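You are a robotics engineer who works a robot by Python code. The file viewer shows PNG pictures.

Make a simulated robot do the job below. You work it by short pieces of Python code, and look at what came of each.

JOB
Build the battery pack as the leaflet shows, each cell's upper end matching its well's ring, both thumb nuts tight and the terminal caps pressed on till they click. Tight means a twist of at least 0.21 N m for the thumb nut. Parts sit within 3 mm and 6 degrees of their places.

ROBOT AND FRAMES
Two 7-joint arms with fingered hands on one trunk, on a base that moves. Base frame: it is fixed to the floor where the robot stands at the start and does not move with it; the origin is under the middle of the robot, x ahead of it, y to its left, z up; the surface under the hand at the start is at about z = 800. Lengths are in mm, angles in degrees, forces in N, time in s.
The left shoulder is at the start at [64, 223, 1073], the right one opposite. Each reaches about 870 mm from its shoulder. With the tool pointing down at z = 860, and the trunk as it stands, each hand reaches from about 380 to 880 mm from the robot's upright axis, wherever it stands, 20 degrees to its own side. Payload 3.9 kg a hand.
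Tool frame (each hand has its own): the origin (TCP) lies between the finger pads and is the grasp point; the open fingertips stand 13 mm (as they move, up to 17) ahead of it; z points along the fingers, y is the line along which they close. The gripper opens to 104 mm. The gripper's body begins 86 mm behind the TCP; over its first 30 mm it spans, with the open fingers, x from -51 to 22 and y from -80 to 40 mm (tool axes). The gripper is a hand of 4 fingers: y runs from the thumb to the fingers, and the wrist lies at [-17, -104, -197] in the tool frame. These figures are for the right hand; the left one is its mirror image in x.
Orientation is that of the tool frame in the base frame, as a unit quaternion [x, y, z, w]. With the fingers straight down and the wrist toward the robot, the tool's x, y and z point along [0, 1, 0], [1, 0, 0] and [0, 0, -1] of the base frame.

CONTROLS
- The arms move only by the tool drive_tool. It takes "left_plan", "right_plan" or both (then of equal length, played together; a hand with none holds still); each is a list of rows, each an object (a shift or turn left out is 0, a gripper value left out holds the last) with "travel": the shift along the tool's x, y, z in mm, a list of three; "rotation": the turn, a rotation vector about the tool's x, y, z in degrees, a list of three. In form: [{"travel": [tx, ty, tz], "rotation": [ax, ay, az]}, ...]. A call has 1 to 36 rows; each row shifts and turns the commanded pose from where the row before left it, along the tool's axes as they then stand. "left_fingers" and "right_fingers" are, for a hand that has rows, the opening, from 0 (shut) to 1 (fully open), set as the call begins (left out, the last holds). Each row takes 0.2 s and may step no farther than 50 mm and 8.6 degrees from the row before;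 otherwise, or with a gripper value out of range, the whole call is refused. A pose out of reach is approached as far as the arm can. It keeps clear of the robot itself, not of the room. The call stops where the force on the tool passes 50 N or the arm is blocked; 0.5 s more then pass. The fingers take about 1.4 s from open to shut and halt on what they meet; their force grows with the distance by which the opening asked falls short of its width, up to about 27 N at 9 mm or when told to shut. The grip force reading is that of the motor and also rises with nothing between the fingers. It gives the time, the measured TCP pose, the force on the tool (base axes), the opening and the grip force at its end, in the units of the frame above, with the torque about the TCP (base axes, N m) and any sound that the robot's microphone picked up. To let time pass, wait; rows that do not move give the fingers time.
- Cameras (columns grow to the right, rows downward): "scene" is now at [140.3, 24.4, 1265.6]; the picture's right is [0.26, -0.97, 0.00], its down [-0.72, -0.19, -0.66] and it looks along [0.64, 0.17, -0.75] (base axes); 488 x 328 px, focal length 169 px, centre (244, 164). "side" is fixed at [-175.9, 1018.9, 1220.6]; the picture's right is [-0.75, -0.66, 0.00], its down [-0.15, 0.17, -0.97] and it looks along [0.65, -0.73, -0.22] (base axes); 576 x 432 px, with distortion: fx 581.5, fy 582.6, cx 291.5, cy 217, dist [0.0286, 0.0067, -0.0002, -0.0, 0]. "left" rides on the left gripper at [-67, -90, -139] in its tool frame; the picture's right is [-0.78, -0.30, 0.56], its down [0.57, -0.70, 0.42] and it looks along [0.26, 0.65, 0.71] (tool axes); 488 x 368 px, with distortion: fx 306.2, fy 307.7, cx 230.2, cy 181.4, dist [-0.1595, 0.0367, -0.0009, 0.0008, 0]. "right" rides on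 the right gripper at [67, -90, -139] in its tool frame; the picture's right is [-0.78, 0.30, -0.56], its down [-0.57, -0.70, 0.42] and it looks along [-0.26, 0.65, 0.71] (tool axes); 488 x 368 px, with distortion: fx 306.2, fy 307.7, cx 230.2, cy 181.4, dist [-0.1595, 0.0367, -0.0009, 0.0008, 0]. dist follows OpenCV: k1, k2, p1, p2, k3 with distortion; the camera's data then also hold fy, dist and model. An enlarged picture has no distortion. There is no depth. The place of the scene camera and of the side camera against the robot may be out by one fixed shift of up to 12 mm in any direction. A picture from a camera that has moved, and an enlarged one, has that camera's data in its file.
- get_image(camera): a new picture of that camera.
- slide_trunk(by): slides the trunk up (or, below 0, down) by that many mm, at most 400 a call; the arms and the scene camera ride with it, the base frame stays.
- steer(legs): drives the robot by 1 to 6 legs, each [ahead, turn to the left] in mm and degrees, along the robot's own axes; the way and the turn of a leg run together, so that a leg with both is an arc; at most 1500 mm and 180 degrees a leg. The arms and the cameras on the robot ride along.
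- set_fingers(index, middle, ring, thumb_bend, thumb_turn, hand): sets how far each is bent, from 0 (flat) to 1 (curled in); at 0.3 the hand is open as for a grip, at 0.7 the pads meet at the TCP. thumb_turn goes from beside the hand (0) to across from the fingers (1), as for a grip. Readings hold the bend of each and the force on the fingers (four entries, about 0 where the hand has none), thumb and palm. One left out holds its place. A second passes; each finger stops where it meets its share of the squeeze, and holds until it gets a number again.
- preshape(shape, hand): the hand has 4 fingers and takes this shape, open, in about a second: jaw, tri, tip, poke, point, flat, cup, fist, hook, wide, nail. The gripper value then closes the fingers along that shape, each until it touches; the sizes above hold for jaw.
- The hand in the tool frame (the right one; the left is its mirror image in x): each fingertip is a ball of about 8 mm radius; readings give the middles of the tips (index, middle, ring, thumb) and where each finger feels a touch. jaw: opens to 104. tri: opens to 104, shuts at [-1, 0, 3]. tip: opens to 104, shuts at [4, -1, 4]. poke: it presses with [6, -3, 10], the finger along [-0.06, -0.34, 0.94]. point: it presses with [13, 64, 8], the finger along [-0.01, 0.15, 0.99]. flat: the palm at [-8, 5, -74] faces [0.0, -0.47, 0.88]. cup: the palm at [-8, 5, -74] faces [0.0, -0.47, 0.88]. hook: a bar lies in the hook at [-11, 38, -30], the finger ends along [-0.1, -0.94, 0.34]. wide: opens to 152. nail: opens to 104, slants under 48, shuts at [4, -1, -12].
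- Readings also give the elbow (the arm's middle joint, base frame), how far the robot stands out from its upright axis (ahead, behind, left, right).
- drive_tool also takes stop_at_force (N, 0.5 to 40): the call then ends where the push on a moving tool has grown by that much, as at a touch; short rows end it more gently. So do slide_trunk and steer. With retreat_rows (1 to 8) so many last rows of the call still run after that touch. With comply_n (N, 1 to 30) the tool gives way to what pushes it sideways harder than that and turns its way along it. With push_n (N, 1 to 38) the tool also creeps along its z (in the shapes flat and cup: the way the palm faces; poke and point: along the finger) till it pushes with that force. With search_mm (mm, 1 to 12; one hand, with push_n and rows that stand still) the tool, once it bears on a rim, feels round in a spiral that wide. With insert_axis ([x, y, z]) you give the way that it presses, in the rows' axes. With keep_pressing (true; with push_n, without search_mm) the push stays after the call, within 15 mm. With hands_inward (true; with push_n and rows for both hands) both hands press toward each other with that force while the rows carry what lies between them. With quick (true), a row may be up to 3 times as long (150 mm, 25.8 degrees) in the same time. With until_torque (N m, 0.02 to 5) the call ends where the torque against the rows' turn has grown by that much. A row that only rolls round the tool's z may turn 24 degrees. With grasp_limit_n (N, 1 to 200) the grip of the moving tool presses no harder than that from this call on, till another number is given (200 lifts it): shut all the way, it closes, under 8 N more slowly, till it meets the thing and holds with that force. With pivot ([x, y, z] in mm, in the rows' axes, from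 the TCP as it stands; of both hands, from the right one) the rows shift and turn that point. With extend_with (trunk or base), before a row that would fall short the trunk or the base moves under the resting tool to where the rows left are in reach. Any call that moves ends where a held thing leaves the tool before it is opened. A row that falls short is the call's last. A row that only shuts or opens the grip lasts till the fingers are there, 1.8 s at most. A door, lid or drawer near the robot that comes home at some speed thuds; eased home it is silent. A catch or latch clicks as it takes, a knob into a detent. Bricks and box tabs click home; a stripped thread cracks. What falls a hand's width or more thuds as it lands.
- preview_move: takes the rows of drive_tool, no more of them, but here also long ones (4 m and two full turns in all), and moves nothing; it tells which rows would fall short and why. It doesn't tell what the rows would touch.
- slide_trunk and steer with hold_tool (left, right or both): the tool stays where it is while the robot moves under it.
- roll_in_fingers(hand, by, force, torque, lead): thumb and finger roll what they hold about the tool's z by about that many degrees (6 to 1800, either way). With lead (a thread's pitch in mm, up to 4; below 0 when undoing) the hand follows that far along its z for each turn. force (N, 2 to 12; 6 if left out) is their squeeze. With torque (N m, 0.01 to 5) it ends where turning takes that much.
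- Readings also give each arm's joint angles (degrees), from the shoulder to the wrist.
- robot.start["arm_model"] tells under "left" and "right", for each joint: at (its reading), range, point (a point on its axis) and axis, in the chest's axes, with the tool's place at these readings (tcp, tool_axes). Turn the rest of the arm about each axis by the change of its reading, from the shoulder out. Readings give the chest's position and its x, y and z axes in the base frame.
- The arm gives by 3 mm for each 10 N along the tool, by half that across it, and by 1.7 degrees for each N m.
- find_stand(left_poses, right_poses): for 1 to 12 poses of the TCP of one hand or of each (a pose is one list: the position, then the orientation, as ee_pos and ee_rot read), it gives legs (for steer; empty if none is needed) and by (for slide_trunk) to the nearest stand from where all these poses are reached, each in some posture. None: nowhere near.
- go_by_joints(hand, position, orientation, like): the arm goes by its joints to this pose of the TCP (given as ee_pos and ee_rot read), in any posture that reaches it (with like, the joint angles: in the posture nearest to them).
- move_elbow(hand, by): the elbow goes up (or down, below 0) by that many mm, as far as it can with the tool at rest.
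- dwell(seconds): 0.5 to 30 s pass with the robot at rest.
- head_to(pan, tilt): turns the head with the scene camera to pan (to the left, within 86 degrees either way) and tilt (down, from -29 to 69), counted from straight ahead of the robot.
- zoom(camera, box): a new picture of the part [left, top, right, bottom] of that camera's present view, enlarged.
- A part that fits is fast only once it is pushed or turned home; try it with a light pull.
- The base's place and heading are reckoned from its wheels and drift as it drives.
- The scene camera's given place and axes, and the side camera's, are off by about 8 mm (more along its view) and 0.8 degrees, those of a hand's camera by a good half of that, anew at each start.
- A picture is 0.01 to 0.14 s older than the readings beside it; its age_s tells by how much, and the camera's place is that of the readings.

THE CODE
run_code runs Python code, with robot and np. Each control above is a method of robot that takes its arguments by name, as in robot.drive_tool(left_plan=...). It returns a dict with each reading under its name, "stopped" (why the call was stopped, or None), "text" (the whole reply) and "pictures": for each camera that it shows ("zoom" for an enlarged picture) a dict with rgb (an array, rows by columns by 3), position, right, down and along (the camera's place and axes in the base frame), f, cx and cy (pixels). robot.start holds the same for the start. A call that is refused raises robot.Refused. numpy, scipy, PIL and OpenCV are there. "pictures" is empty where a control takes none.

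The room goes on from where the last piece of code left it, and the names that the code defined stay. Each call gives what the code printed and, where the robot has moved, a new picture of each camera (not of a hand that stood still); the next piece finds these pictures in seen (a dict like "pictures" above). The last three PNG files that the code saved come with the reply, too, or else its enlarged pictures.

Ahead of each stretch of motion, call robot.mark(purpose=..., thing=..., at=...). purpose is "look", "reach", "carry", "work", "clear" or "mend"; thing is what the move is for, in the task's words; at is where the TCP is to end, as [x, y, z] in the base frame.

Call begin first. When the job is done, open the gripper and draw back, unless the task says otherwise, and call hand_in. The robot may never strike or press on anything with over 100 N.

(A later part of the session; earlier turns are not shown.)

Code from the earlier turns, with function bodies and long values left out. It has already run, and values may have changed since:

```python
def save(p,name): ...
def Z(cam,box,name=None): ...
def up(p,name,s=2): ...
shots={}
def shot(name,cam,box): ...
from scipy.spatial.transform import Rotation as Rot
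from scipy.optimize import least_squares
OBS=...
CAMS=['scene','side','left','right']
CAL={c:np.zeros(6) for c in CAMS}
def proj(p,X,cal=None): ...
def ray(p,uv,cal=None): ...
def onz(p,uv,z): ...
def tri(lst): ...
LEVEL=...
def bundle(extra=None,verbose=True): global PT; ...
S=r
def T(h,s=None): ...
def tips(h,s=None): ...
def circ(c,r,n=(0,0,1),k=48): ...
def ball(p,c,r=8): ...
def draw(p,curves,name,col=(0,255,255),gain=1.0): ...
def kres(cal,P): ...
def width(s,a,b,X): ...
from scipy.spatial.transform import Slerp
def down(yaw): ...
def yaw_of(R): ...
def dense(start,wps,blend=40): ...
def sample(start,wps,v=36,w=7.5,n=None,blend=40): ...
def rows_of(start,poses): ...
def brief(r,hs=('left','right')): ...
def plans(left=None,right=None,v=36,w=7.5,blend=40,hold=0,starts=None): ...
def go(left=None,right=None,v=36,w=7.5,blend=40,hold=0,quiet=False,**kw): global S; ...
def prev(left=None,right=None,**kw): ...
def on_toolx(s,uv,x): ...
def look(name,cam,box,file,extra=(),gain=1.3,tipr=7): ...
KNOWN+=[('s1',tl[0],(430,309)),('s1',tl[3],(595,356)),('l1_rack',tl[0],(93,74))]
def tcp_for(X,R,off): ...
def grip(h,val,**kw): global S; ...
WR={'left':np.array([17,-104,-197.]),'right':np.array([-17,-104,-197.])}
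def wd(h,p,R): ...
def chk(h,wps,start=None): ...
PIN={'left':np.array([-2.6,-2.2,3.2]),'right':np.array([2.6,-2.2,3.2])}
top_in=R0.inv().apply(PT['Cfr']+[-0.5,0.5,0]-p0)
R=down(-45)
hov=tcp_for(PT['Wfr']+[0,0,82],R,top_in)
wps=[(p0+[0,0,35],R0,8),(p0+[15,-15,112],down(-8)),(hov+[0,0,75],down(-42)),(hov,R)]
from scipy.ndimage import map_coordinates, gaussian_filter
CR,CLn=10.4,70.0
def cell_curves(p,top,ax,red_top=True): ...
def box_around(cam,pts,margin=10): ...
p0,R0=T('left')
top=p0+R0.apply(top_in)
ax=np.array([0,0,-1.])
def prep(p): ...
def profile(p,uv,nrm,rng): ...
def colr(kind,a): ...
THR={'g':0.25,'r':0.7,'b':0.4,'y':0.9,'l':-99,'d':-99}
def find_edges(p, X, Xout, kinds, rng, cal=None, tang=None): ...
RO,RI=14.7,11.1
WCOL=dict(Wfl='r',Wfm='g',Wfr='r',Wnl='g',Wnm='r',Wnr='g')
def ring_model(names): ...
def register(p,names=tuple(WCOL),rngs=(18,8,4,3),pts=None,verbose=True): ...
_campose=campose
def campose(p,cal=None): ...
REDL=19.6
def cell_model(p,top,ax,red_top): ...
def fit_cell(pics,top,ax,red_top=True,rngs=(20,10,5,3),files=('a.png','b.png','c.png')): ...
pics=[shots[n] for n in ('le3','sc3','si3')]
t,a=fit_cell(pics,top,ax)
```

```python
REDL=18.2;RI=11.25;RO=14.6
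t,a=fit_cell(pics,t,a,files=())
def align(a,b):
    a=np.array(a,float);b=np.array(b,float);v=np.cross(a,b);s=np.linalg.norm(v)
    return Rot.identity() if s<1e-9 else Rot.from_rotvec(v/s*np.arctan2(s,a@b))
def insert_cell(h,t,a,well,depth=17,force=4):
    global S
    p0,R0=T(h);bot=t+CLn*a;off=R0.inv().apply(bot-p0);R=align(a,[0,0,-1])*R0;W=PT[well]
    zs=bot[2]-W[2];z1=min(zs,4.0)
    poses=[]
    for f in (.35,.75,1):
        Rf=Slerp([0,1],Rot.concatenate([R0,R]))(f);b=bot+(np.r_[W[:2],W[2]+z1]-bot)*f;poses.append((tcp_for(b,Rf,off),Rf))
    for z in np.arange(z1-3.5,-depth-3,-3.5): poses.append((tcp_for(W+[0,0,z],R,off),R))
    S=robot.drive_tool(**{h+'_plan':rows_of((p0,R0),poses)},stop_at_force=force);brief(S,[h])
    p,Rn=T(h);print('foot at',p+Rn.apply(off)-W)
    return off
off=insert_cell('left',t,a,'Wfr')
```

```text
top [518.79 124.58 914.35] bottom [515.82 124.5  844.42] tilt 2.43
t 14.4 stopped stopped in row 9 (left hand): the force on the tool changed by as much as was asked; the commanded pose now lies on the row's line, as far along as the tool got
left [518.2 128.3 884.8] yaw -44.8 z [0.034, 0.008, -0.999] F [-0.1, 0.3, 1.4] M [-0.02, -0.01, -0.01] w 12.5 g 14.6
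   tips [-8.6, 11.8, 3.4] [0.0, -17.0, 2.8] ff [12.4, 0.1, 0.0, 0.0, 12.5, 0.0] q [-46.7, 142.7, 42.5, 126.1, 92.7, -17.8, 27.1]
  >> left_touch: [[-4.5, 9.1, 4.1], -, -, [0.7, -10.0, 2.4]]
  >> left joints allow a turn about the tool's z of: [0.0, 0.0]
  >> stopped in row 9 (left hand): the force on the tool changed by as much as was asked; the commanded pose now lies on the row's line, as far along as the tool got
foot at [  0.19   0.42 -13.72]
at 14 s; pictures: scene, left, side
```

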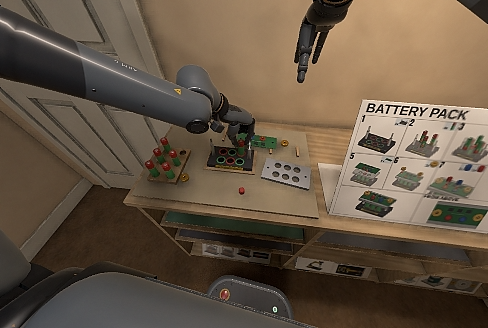

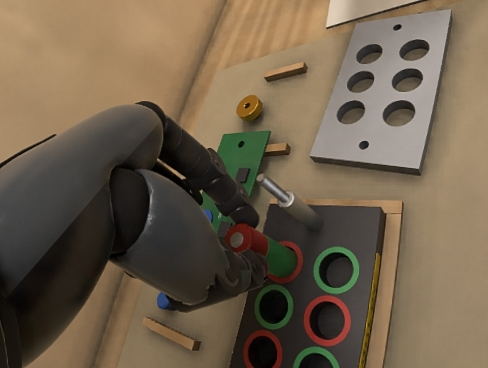

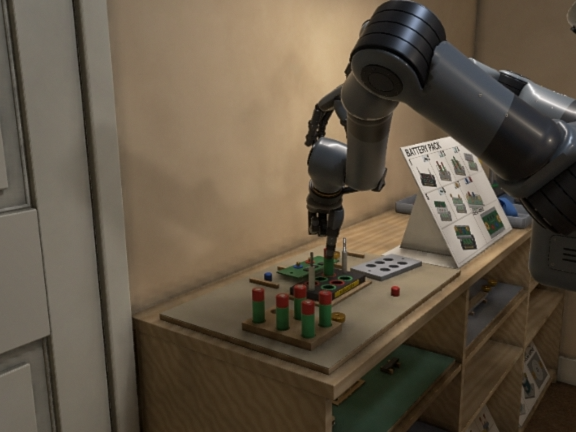

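```python
p=shot('l4','left',[200,0,488,220]);up(p,'a.png')
p=shot('l4b','left',[215,160,465,368]);register(p,names=('Wfm','Wnr','Wnm','Wfl'));up(p,'b.png')
for n in ('l4','l4b'):
    print({k:tuple(int(round(a)) for a in proj(shots[n],PT[k])) for k in PT if 0<proj(shots[n],PT[k])[0]<976 and 0<proj(shots[n],PT[k])[1]<744})
```

```text
reg left [ 0.21 -1.49 -0.02  0.05  0.18 -0.12] n 209 inl 158 med 0.84 bias out/in -0.71 -1.19
{'Bfr': (75, 472), 'BhR': (126, 502), 'Bnr': (210, 462), 'Hfr': (212, 673), 'Hnr': (553, 687), 'N2': (143, 388), 'P1': (458, 402), 'P2': (492, 307), 'P3': (525, 217), 'P4': (615, 399), 'P5': (648, 293), 'P6': (681, 193), 'Pfl': (329, 535), 'Pfr': (490, 118), 'PhL': (498, 501), 'PhR': (627, 121), 'Pnl': (682, 571), 'Pnr': (835, 40), 'SRs': (262, 659), 'SRt': (188, 597), 'Tr': (41, 593)}
{'Bnl': (54, 407), 'Hfr': (211, 137), 'Hnr': (573, 155), 'Pnl': (709, 31), 'SRs': (264, 125), 'SRt': (185, 60), 'Tr': (30, 51), 'Wfl': (193, 631), 'Wfm': (226, 468), 'Wfr': (255, 321), 'Wnl': (375, 711), 'Wnm': (402, 522), 'Wnr': (425, 352)}
at 14 s; pictures: a.png, b.png
```

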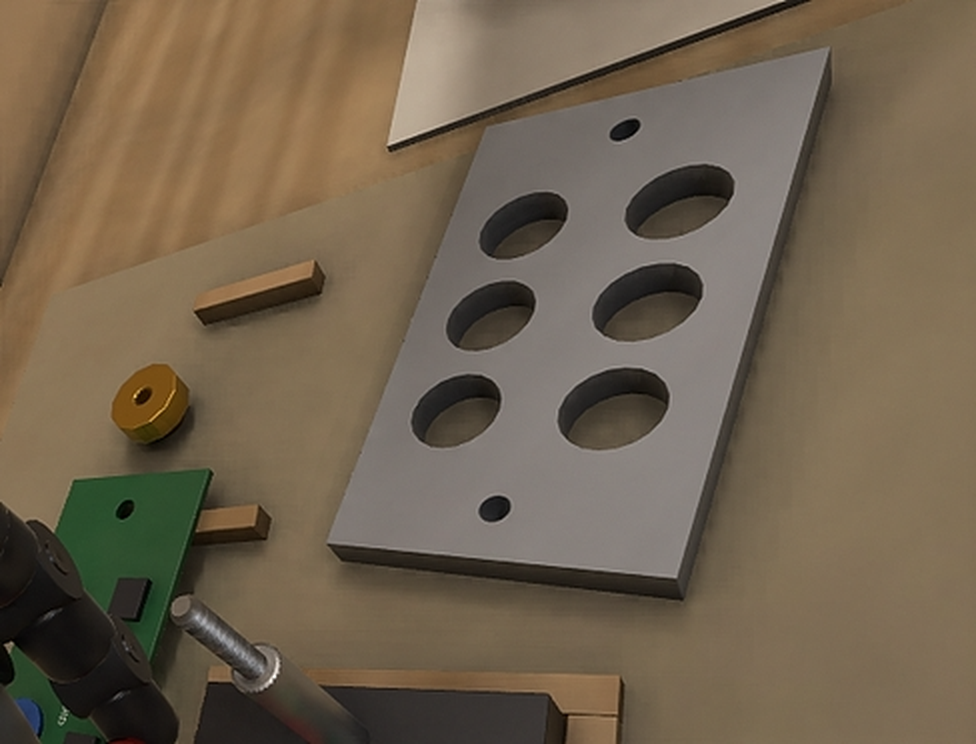

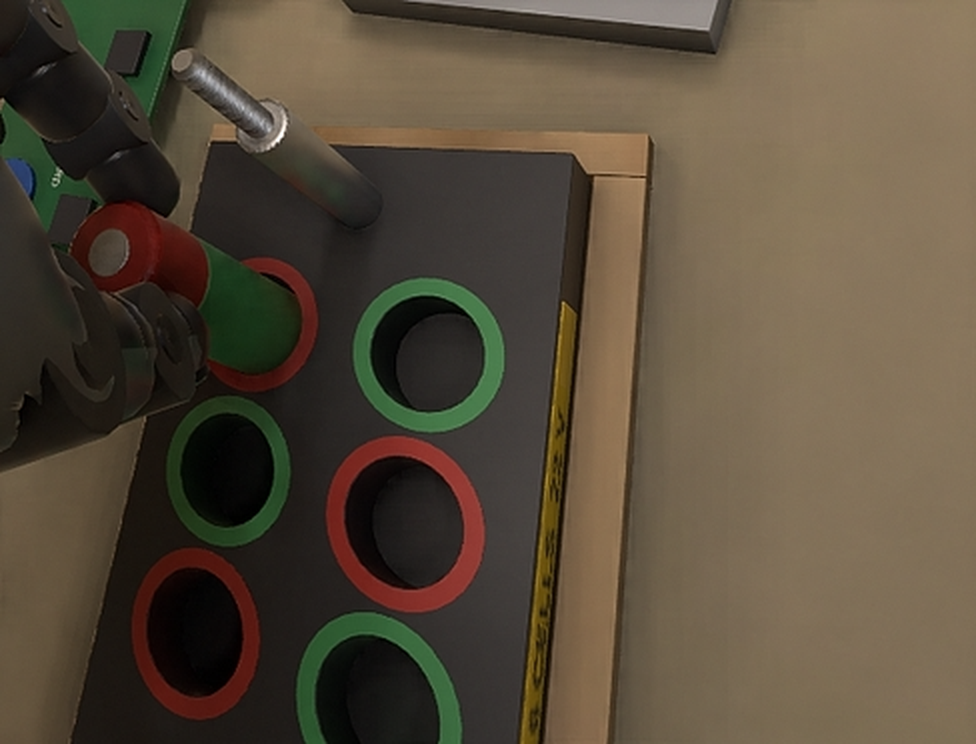

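```python
OBS['le3']=dict(SRt=(433,71),SRs=(521,148),Hfr=(416,143),Hnr=(927,184),**{k:tuple(proj(shots['le3'],PT[k])) for k in ('Wfm','Wnr','Wnm','Wfr')})
OBS['l4']=dict(Bfr=(73,480),BhR=(125,509),Bnr=(210,469),Hfr=(209,682),Hnr=(548,693),N2=(142,395),P1=(456,411),P2=(491,315),P3=(523,225),P4=(613,408),P5=(647,302),P6=(679,201),Pfl=(327,543),Pfr=(486,127),PhL=(495,508),PhR=(625,129),Pnl=(678,578),Pnr=(830,47),SRt=(183,607))
OBS['l4b']=dict(Hfr=(211,142),Hnr=(572,153),SRt=(183,63),Wfm=(229,471),Wnr=(429,354),Wnm=(406,524),Wfl=(196,633))
def gkey(p): return (p['cam'],)+tuple(np.round(p['position'],0))
def bundle(verbose=True):
    global PT
    names=sorted({k for o in OBS.values() for k in o});idx={n:i for i,n in enumerate(names)}
    G=sorted({gkey(shots[s]) for s in list(OBS)+[k[0] for k in KNOWN] if shots[s]['cam']!='side'});gi={g:i for i,g in enumerate(G)}
    X0=[PT[n] if n in PT else tri([(shots[s],o[n]) for s,o in OBS.items() if n in o]) for n in names]
    x0=np.concatenate([np.concatenate([CAL[c] for c in CAMS]),np.zeros(6*len(G)),np.ravel(X0)]);n0=24+6*len(G)
    sig={'scene':[8,8,9,.5,.5,.5],'side':[8,8,9,.5,.5,.5],'left':[3.5,3.5,4,.3,.3,.3],'right':[3.5,3.5,4,.3,.3,.3]}
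    def calof(x,p,rigid=False):
        c=x[6*CAMS.index(p['cam']):][:6]
        return c if (p['cam']=='side' or rigid) else c+x[24+6*gi[gkey(p)]:][:6]
    def res(x,split=False):
        P=x[n0:].reshape(-1,3);r=[];d={}
        for s,o in OBS.items():
            p=shots[s];e=proj(p,P[[idx[n] for n in o]],calof(x,p))-np.array(list(o.values()));d[s]=e;r.append(e.ravel()/1.2)
        kk=[]
        for s,X,uv in KNOWN:
            p=shots[s];c=calof(x,p,p['cam'] in('left','right'));o,R=campose(p,c);kk.append((proj(p,X,c)-uv)*((X-o)@R[:,2])/(2*p['f'])/1.1)
        if split: return d,np.array(kk)*1.1
        r+=kk
        for i,c in enumerate(CAMS): r.append(x[6*i:6*i+6]/sig[c])
        r.append((x[24:n0].reshape(-1,6)/[.5,.5,.5,.1,.1,.1]).ravel())
        for g in LEVEL:
            z=P[[idx[n] for n in g if n in idx],2]; r.append((z-z.mean())/0.2)
        return np.concatenate(r)
    s=least_squares(res,x0,loss='soft_l1',f_scale=2)
    for i,c in enumerate(CAMS): CAL[c]=s.x[6*i:6*i+6]
    old=dict(PT);PT.update({n:s.x[n0+3*i:n0+3*i+3] for n,i in idx.items()})
    if verbose:
        d,kk=res(s.x,True)
        print({k:float(np.sqrt((e**2).mean()).round(2)) for k,e in d.items()});print(kk.T)
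        for c in CAMS: print(c,CAL[c])
        for g in G: print(g,s.x[24+6*gi[g]:][:6])
        for n in ('Cmr','Wfl','Wnr','SLt','SRt','PhL','BhL'): print(n,PT[n],PT[n]-old[n])
bundle()
print(np.linalg.norm(PT['SLs']-PT['SRs']),np.linalg.norm(PT['Wfl']-PT['Wfr']),np.linalg.norm(PT['Wfl']-PT['Wnl']),np.linalg.norm(PT['Cfl']-PT['Cnl']))
```

```text
{'h2_base': 0.84, 'h2_rack': 0.98, 'h2_plate': 0.64, 'l0_rack': 0.8, 'l0_base': 0.81, 'r0_board': 0.79, 's_rack': 0.62, 's_base': 0.64, 's_plate': 0.53, 'l1_rack': 0.76, 'l1_base': 0.76, 'le3': 0.67, 'l4': 0.61, 'l4b': 0.9}
[[-0.    0.53 -0.74  0.01  0.32  0.57 -2.    1.18 -0.94 -0.6   0.45 -0.09]
 [ 0.73 -0.32  0.52 -0.46 -0.2   1.67 -0.15  0.03 -0.49  0.   -0.7  -0.58]]
scene [-13.11   6.36   1.52  -0.63   0.97   0.17]
side [ 0.11  2.2   3.18 -0.25 -0.1   0.48]
left [-5.66  0.9   0.73 -0.01 -0.29  0.08]
right [ -2.94  -0.79 -10.93  -0.31  -0.16   0.13]
('left', np.float64(302.0), np.float64(396.0), np.float64(1208.0)) [ 0.21  0.15 -0.66 -0.06  0.05 -0.08]
('left', np.float64(394.0), np.float64(254.0), np.float64(1066.0)) [-0.2   0.12  0.2  -0.05 -0.09  0.03]
('left', np.float64(403.0), np.float64(143.0), np.float64(1019.0)) [ 0.17 -0.41 -0.37  0.07  0.07  0.04]
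('left', np.float64(408.0), np.float64(141.0), np.float64(1051.0)) [-0.29  0.37  0.78  0.   -0.08  0.  ]
('right', np.float64(523.0), np.float64(61.0), np.float64(1220.0)) [-0.06 -0.02 -0.1  -0.03 -0.02  0.01]
('scene', np.float64(139.0), np.float64(22.0), np.float64(1263.0)) [-0.04  0.02  0.   -0.02  0.03  0.01]
Cmr [427.1  321.05 882.81] [-0.36  0.74  0.48]
Wfl [510.   189.35 832.8 ] [-0.6   1.6   0.64]
Wnr [478.65 123.96 832.81] [-0.68  1.83  0.62]
SLt [488.29 216.48 906.05] [-0.63  1.04  0.4 ]
SRt [500.76  97.22 906.13] [-0.58  1.7   0.39]
PhL [484.2   29.67 823.66] [-0.5   2.12  0.57]
BhL [599.24 149.71 824.58] [-0.74  1.87  0.77]
119.95146650644851 61.99791027825555 37.839338828117285 99.82649898575458
at 14 s; pictures: none, as the robot has not moved
```

```python
def go(left=None,right=None,v=36,w=7.5,blend=40,hold=0,lead=0,quiet=False,**kw):
    global S
    pl=plans(left,right,v,w,blend,hold)
    pl={k:[{'travel':[0,0,0]}]*lead+x for k,x in pl.items()}
    S=robot.drive_tool(**pl,**kw)
    if not quiet:
        brief(S,[k[:-5] for k in pl])
        for h,x in (('left',left),('right',right)):
            if x: print('   err',h,T(h)[0]-x[-1][0],np.degrees((T(h)[1]*x[-1][1].inv()).as_rotvec()))
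    return S
p0,R0=T('left');R=down(-50)
g=tcp_for(PT['Cmr']-[0,0,8],R,PIN['left'])
robot.mark(purpose="clear",thing="first cell",at=[float(x) for x in p0+[0,0,50]])
S=robot.drive_tool(left_plan=[{'travel':[0,0,0]}],left_fingers=0.37)
wps=[(p0+[0,0,58],R0,22),(g+[0,0,68],R,35),(g,R)]
chk('left',wps);prev(left=wps)
robot.mark(purpose="reach",thing="second cell",at=[float(x) for x in g])
go(left=wps)
look('l5','left',[150,150,390,330],'a.png',extra=[circ(PT['Cmr'],10.4)]);
```

```text
left wrist dist [383, 386, 382, 372, 366, 363, 363, 367, 365, 363, 363]
every row is in reach
left fingertips at the last pose, as now bent (base frame): [[442.0, 294.0, 872.0], [438.0, 331.0, 922.0], [450.0, 345.0, 930.0], [414.0, 343.0, 872.0]]
t 18.8 stopped None
left [431.5 319.9 875.8] yaw -50.3 z [0.005, -0.002, -1.0] F [0.5, 0.0, -0.9] M [-0.02, 0.0, 0.03] w 38.9 g 0.1
   tips [-9.1, 26.1, 3.9] [0.3, -29.3, 2.9] ff [0.1, 0.1, 0.0, 0.1, 0.0, 0.0] q [-45.2, 94.8, 43.0, 129.9, 111.6, -49.8, -26.0]
  >> left joints allow a turn about the tool's z of: [170.0, -40.0]
   err left [ 0.99 -1.14 -2.21] [-0.14 -0.29 -0.27]
l5 {'Cfl': (29, 655), 'Cfr': (113, 337), 'Cml': (286, 726), 'Cmr': (356, 343), 'Cnr': (702, 351), 'Hfl': (234, 26), 'N1': (811, 205), 'Rfr': (252, 319), 'Rnr': (966, 328)}
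at 19 s; pictures: scene, left, side, a.png
```

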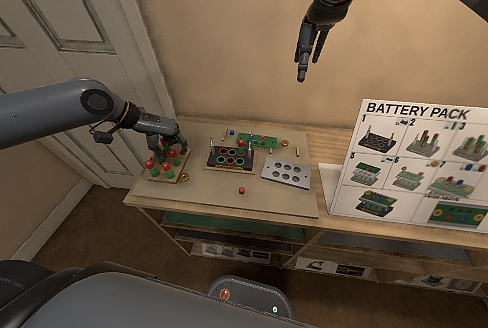

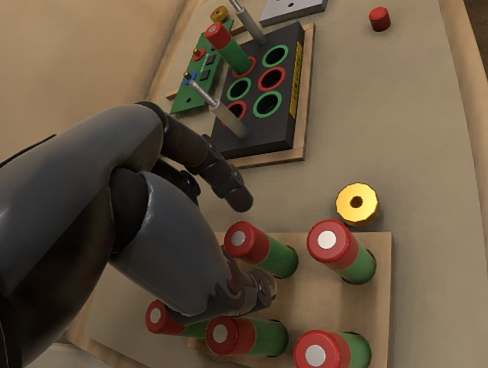

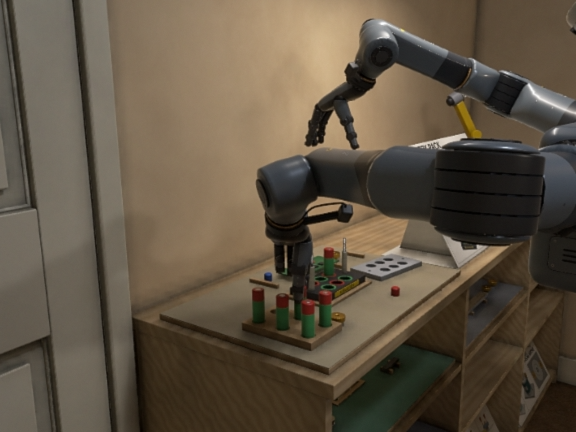

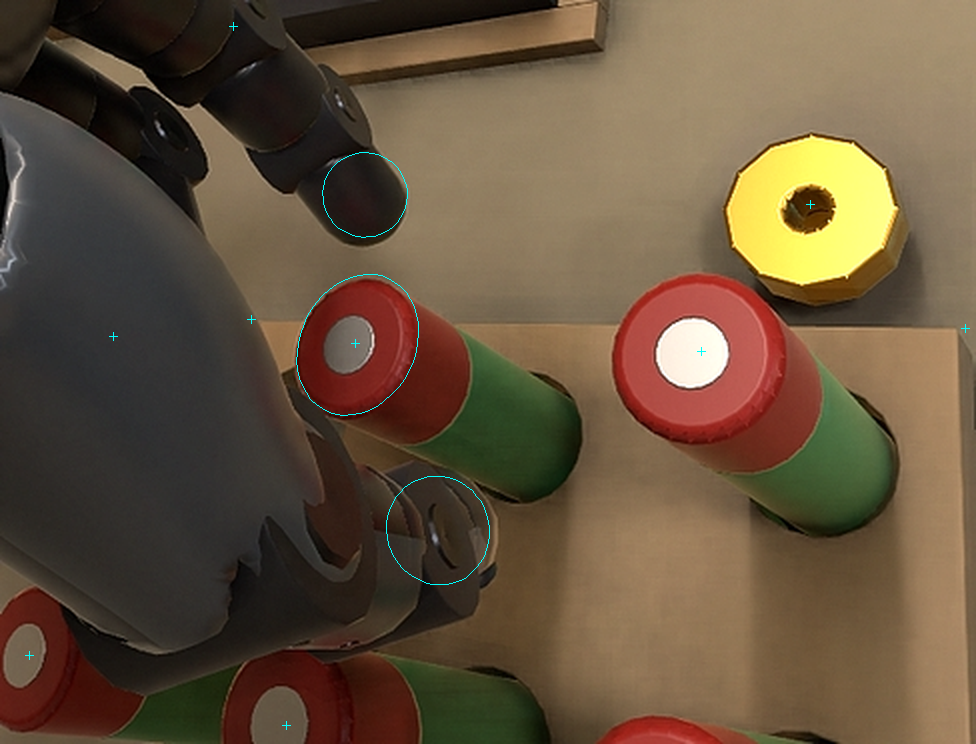

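```python
def measure_cell(h,well,top_in,ax_in,red_top,cams=None,rings=None):
    p0,R0=T(h);top=p0+R0.apply(top_in);ax=R0.apply(ax_in);pics=[]
    for cam,m in ((h,50),('scene',14),('side',16)):
        if cams and cam not in cams: continue
        p=shot('m_'+cam,cam,box_around(cam,[top,PT[well],PT['Wfm'],PT['Wnm']] if cam!=h else [top,PT[well]+[0,0,0],top+ax*70],m));register(p,names=rings or tuple(WCOL));pics.append(p)
    t,a=fit_cell(pics,top,ax,red_top)
    print(' well',PT[well],'foot-well',t+CLn*a-PT[well],'in tool',R0.inv().apply(t-p0),R0.inv().apply(a))
    return t,a,pics
grip('left',0.0,grasp_limit_n=14)
p0,R0=T('left');top_in=R0.inv().apply(PT['Cmr']-p0);top_in[:2]=[-2,-1];print(top_in)
R=down(-55);hov=tcp_for(PT['Wnm']+[0,0,82],R,top_in)
wps=[(p0+[0,0,58],R0,25),(np.array([447,218,938.]),down(-53),30),(hov+[0,0,26],R,15),(hov,R)]
chk('left',wps)
robot.mark(purpose="carry",thing="second cell, red end up",at=[float(x) for x in hov-[0,0,26]])
go(left=wps)
t,a,pics=measure_cell('left','Wnm',top_in,[0,0,1],True)
```

```text
t 20.5 stopped None
left [431.6 320.1 875.4] yaw -50.3 z [0.005, -0.002, -1.0] F [0.1, 1.7, -0.8] M [0.0, -0.01, 0.01] w 15.9 g 13.3
   tips [-7.4, 12.8, 3.6] [2.4, -16.4, 1.8] ff [12.1, 0.0, 0.0, 0.1, 12.3, 0.0] q [-45.2, 94.8, 42.9, 129.9, 111.6, -49.8, -26.0]
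  >> left_touch: [[-4.7, 9.0, 4.0], -, -, [0.5, -11.6, 2.0]]
  >> left joints allow a turn about the tool's z of: [170.0, -40.0]
[-2.   -1.   -7.44]
left wrist dist [365, 366, 363, 356, 352, 357, 368, 371, 370]
t 22.7 stopped None
left [477.6 155.1 907.4] yaw -55.1 z [0.004, -0.005, -1.0] F [1.5, 0.0, -0.2] M [0.02, -0.02, 0.02] w 15.9 g 14.7
   tips [-7.4, 12.8, 3.6] [0.4, -16.3, 2.0] ff [12.6, 0.1, 0.0, 0.0, 12.5, 0.1] q [-43.7, 130.7, 47.1, 128.7, 119.3, -29.4, -7.2]
  >> left_touch: [[-5.8, 8.0, 4.2], -, -, [0.4, -11.2, 2.8]]
  >> left joints allow a turn about the tool's z of: [60.0, 0.0]
   err left [-0.01 -0.16  0.06] [-0.29 -0.21 -0.09]
 reg left [-0.16  0.75  0.32  0.24  0.04 -0.06] n 189 inl 123 med 1.22 bias out/in -0.96 -1.29
 reg scene [ 0.2   0.19  0.21 -0.01  0.02  0.01] n 248 inl 204 med 0.87 bias out/in -0.78 -1.11
 reg side [ 0.05  0.06  0.14 -0.    0.    0.  ] n 227 inl 126 med 1.24 bias out/in -0.79 -2.12
 cell left n 37 inl 36 med 0.44 bias -0.11
 cell scene n 59 inl 49 med 0.84 bias 0.25
 cell side n 33 inl 32 med 0.56 bias -0.31
 top [475.38 155.04 915.59] bottom [473.19 155.92 845.63] tilt 1.93
 well [475.4  154.94 832.77] foot-well [-2.21  0.98 12.86] in tool [-1.86 -1.17 -8.2 ] [-0.02 -0.03  1.  ]
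at 23 s; pictures: scene, left, side, a.png, b.png, c.png
```

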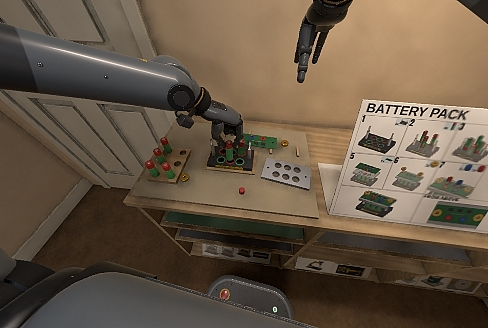

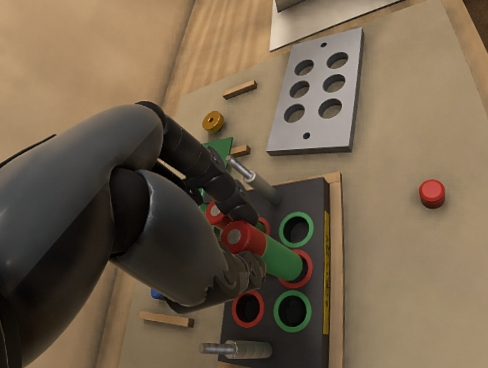

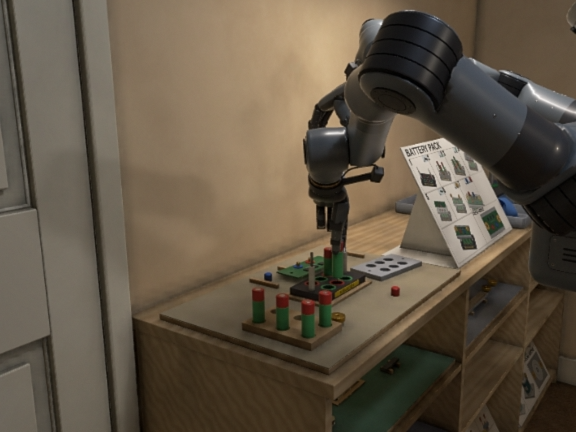

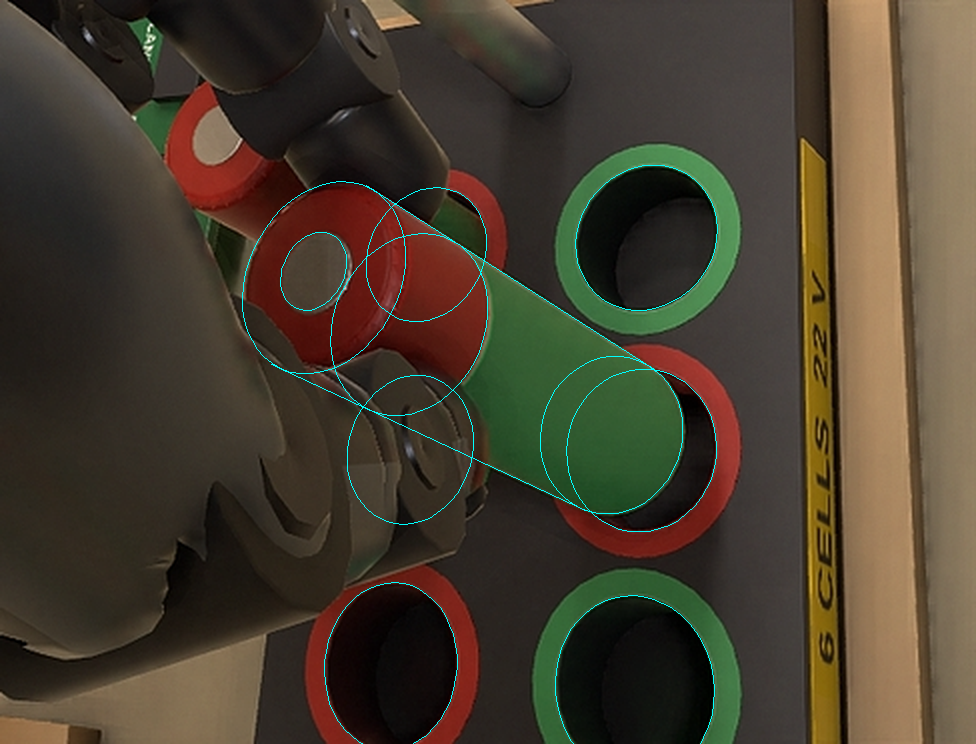

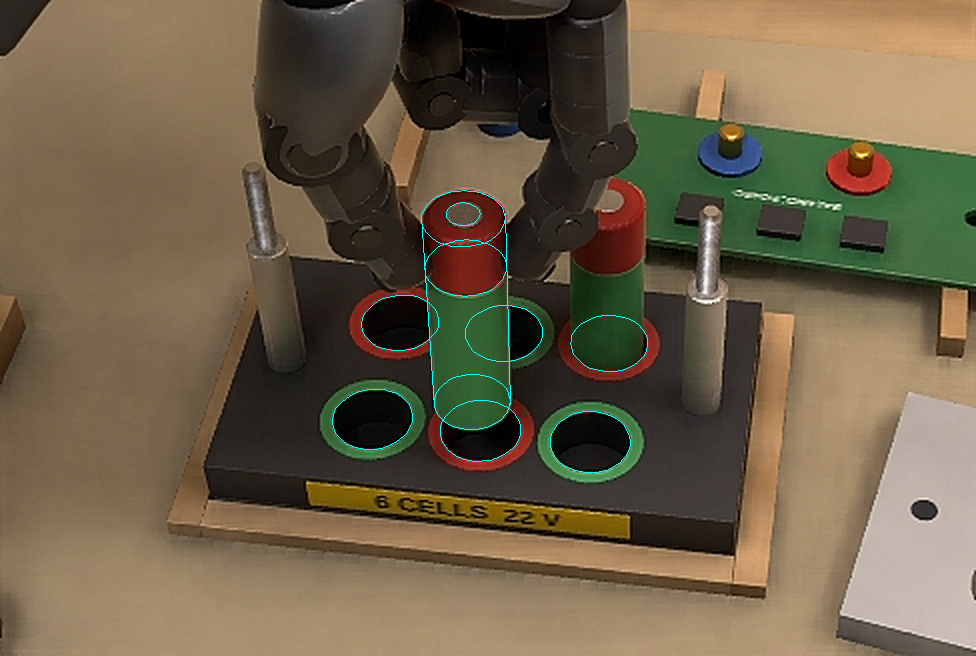

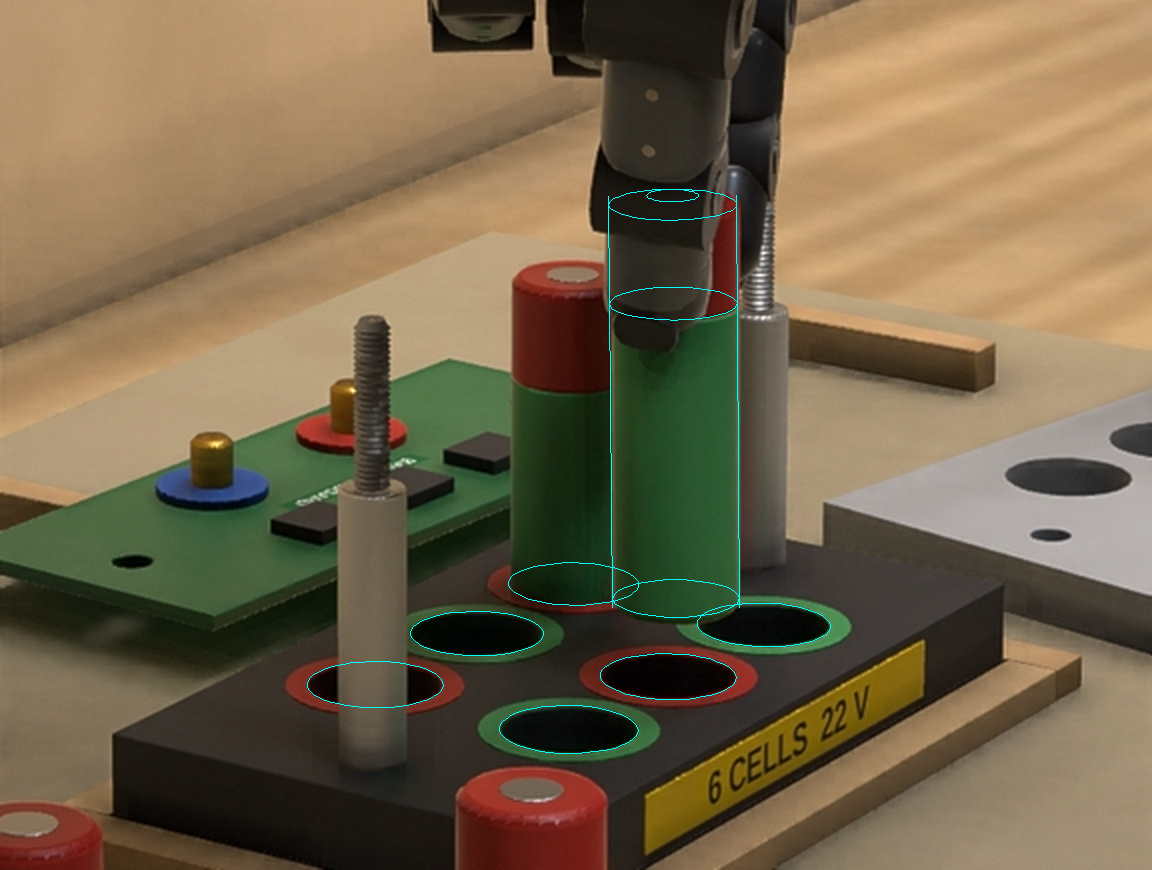

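```python
RI=11.0;RO=14.78
off=insert_cell('left',t,a,'Wnm',depth=15)
```

```text
t 25.3 stopped stopped in row 9 (left hand): the force on the tool changed by as much as was asked; the commanded pose now lies on the row's line, as far along as the tool got
left [479.3 155.4 879.3] yaw -55.1 z [0.032, -0.015, -0.999] F [0.2, 0.4, 0.7] M [-0.01, 0.02, 0.0] w 16.8 g 14.1
   tips [-7.4, 12.8, 3.6] [-0.3, -17.2, 2.3] ff [14.1, 0.0, 0.0, 0.1, 13.8, 0.0] q [-45.3, 132.3, 43.0, 130.3, 113.2, -22.2, -4.7]
  >> left_touch: [[-5.6, 8.5, 4.0], -, -, [-0.6, -10.6, 2.9]]
  >> left joints allow a turn about the tool's z of: [60.0, 0.0]
  >> stopped in row 9 (left hand): the force on the tool changed by as much as was asked; the commanded pose now lies on the row's line, as far along as the tool got
foot at [  1.24   0.67 -15.35]
at 25 s; pictures: scene, left, side
```

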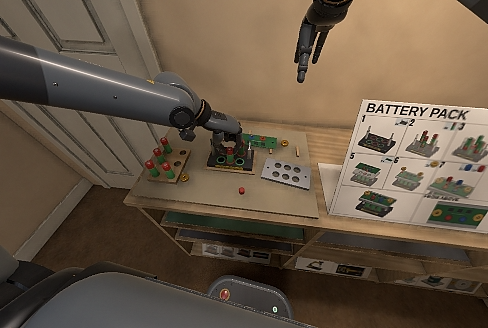

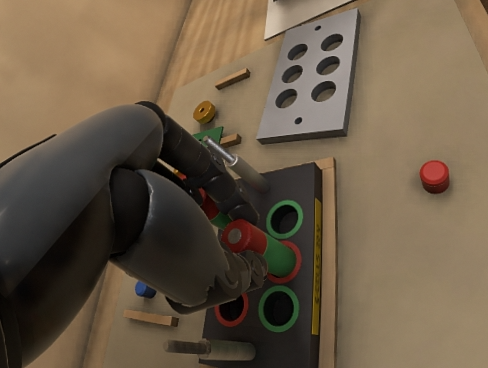

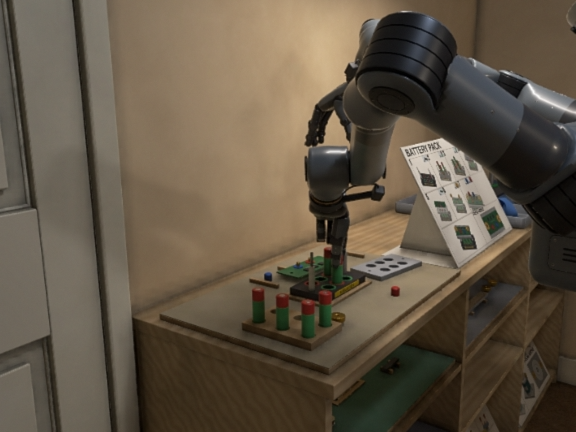

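```python
PIN={'left':np.array([-2.6,-1.6,3.2]),'right':np.array([2.6,-1.6,3.2])}
p0,R0=T('left');R=down(-70)
g=tcp_for(PT['Cnr']-[0,0,8],R,PIN['left'])
robot.mark(purpose="clear",thing="second cell",at=[float(x) for x in p0+[0,0,55]])
S=robot.drive_tool(left_plan=[{'travel':[0,0,0]}],left_fingers=0.33)
wps=[(p0+[0,0,62],R0,25),(g+[0,0,66],R,32),(g,R)]
chk('left',wps);prev(left=wps)
robot.mark(purpose="reach",thing="third cell",at=[float(x) for x in g])
go(left=wps)
look('l6','left',[150,150,390,330],'a.png',extra=[circ(PT['Cnr'],10.4)]);
p0,R0=T('left');print(R0.inv().apply(PT['Cnr']-p0))
```

```text
left wrist dist [363, 364, 364, 358, 354, 353, 354, 359, 355, 354, 354]
every row is in reach
left fingertips at the last pose, as now bent (base frame): [[379.0, 289.0, 875.0], [388.0, 322.0, 925.0], [404.0, 332.0, 934.0], [370.0, 339.0, 876.0]]
t 29.4 stopped None
left [380.  315.3 880.2] yaw -70.1 z [0.0, 0.0, -1.0] F [0.2, -0.4, 0.3] M [0.01, -0.04, -0.01] w 35.5 g 0.1
   tips [-9.0, 23.4, 4.1] [0.2, -26.1, 2.5] ff [0.0, 0.0, 0.1, 0.1, 0.1, 0.1] q [-43.7, 88.1, 46.0, 131.7, 121.5, -64.3, -47.0]
  >> left joints allow a turn about the tool's z of: [160.0, -30.0]
   err left [-0.42 -0.13  2.1 ] [ 0.    0.   -0.08]
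l6 {'Cmr': (109, 445), 'Cnl': (404, 727), 'Cnr': (358, 354), 'Hnl': (226, 123), 'N1': (470, 246), 'Rfr': (55, 493), 'Rnr': (597, 305), 'Wfl': (55, 83), 'Wfm': (58, 3), 'Wnl': (153, 28)}
[-2.16 -1.57 -2.7 ]
at 29 s; pictures: scene, left, side, a.png
```

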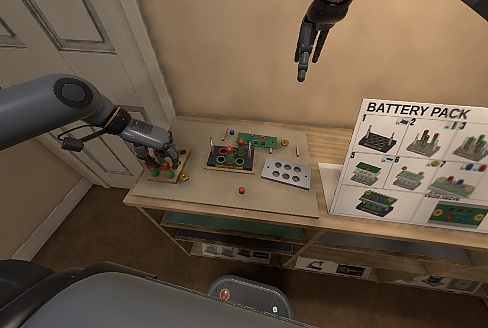

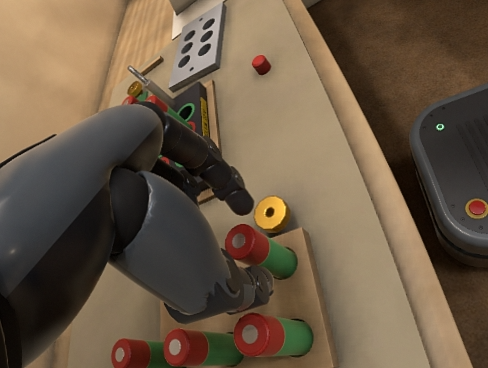

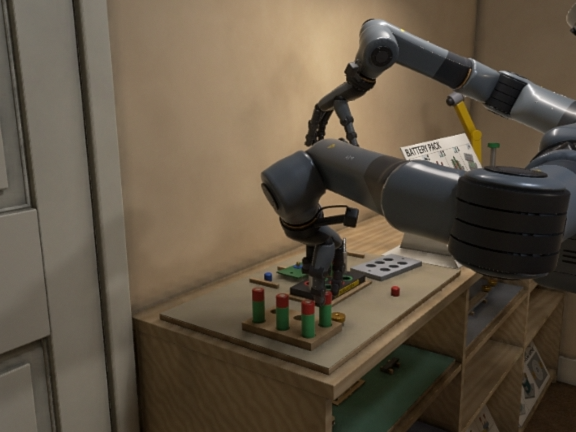

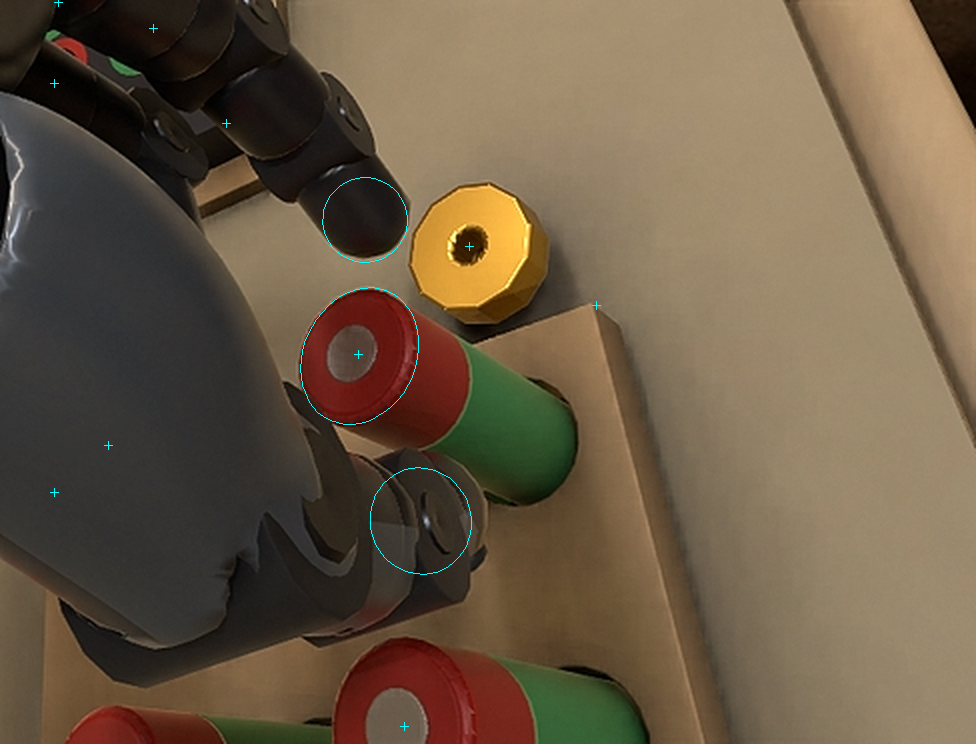

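```python
grip('left',0.0,grasp_limit_n=14)
p0,R0=T('left');top_in=R0.inv().apply(PT['Cnr']-p0);top_in[:2]=[-2,-1.2];print(top_in)
R=down(-82);hov=tcp_for(PT['Wfl']+[0,0,82],R,top_in)
wps=[(p0+[0,0,50],R0,25),(p0+[45,-35,118],down(-74),45),(hov+[0,0,88],R,22),(hov,R)]
chk('left',wps);prev(left=wps)
print([ (q[0].round().tolist()) for q in sample(T('left'),wps)])
robot.mark(purpose="carry",thing="third cell, red end up",at=[float(x) for x in hov-[0,0,26]])
go(left=wps)
t,a,pics=measure_cell('left','Wfl',top_in,[-0.02,-0.03,1],True)
```

```text
t 31.1 stopped None
left [380.1 315.3 880.4] yaw -70.0 z [0.002, 0.0, -1.0] F [-0.8, 1.2, 0.0] M [0.0, 0.0, -0.01] w 16.9 g 14.4
   tips [-8.3, 12.5, 3.5] [2.2, -14.5, 2.0] ff [11.2, 0.1, 0.1, 0.0, 11.5, 0.0] q [-43.7, 88.0, 46.1, 131.8, 121.4, -64.3, -46.9]
  >> left_touch: [[-4.5, 8.7, 2.9], -, -, [0.9, -10.2, 1.6]]
  >> left joints allow a turn about the tool's z of: [160.0, -30.0]
[-2.  -1.2 -2.5]
left wrist dist [355, 357, 367, 384, 402, 421, 439, 459, 468, 462, 458, 457]
every row is in reach
left fingertips at the last pose, as now bent (base frame): [[505.0, 174.0, 907.0], [521.0, 194.0, 962.0], [539.0, 199.0, 971.0], [511.0, 203.0, 909.0]]
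[[380.0, 315.0, 889.0], [381.0, 315.0, 914.0], [390.0, 308.0, 945.0], [407.0, 294.0, 971.0], [428.0, 276.0, 990.0], [451.0, 253.0, 999.0], [474.0, 229.0, 999.0], [497.0, 204.0, 1000.0], [512.0, 188.0, 980.0], [512.0, 188.0, 946.0], [512.0, 188.0, 921.0], [512.0, 188.0, 912.0]]
t 34.0 stopped None
left [512.5 186.7 910.8] yaw -81.7 z [-0.002, -0.004, -1.0] F [0.1, -0.3, -0.2] M [0.02, 0.01, 0.01] w 16.7 g 14.4
   tips [-8.3, 12.5, 3.5] [1.3, -15.8, 1.2] ff [11.2, 0.0, 0.1, 0.1, 11.4, 0.1] q [-57.9, 139.2, 58.9, 102.1, 153.4, -51.0, -62.5]
  >> left_touch: [[-4.7, 9.2, 3.0], -, -, [0.2, -10.6, 2.2]]
  >> left joints allow a turn about the tool's z of: [20.0, -40.0]
   err left [ 0.36 -1.74 -1.5 ] [-0.24  0.1   0.26]
 reg left [ 1.94  0.6  -0.18  0.23 -0.21  0.06] n 167 inl 144 med 0.59 bias out/in 0.41 0.51
 reg scene [-0.02  0.12  0.13 -0.02  0.03  0.01] n 243 inl 233 med 0.39 bias out/in -0.27 -0.26
 reg side [-0.06  0.2  -0.27  0.    0.    0.  ] n 211 inl 156 med 0.89 bias out/in -0.33 -1.43
 cell left n 27 inl 26 med 0.59 bias -0.5
 cell scene n 55 inl 54 med 0.73 bias 0.73
 cell side n 44 inl 29 med 1.19 bias 0.99
 top [511.93 185.88 914.53] bottom [509.97 188.31 844.6 ] tilt 2.56
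 well [510.   189.35 832.8 ] foot-well [-0.03 -1.04 11.8 ] in tool [-0.69  0.75 -3.72] [-0.02 -0.04  1.  ]
at 34 s; pictures: scene, left, side, a.png, b.png, c.png
```

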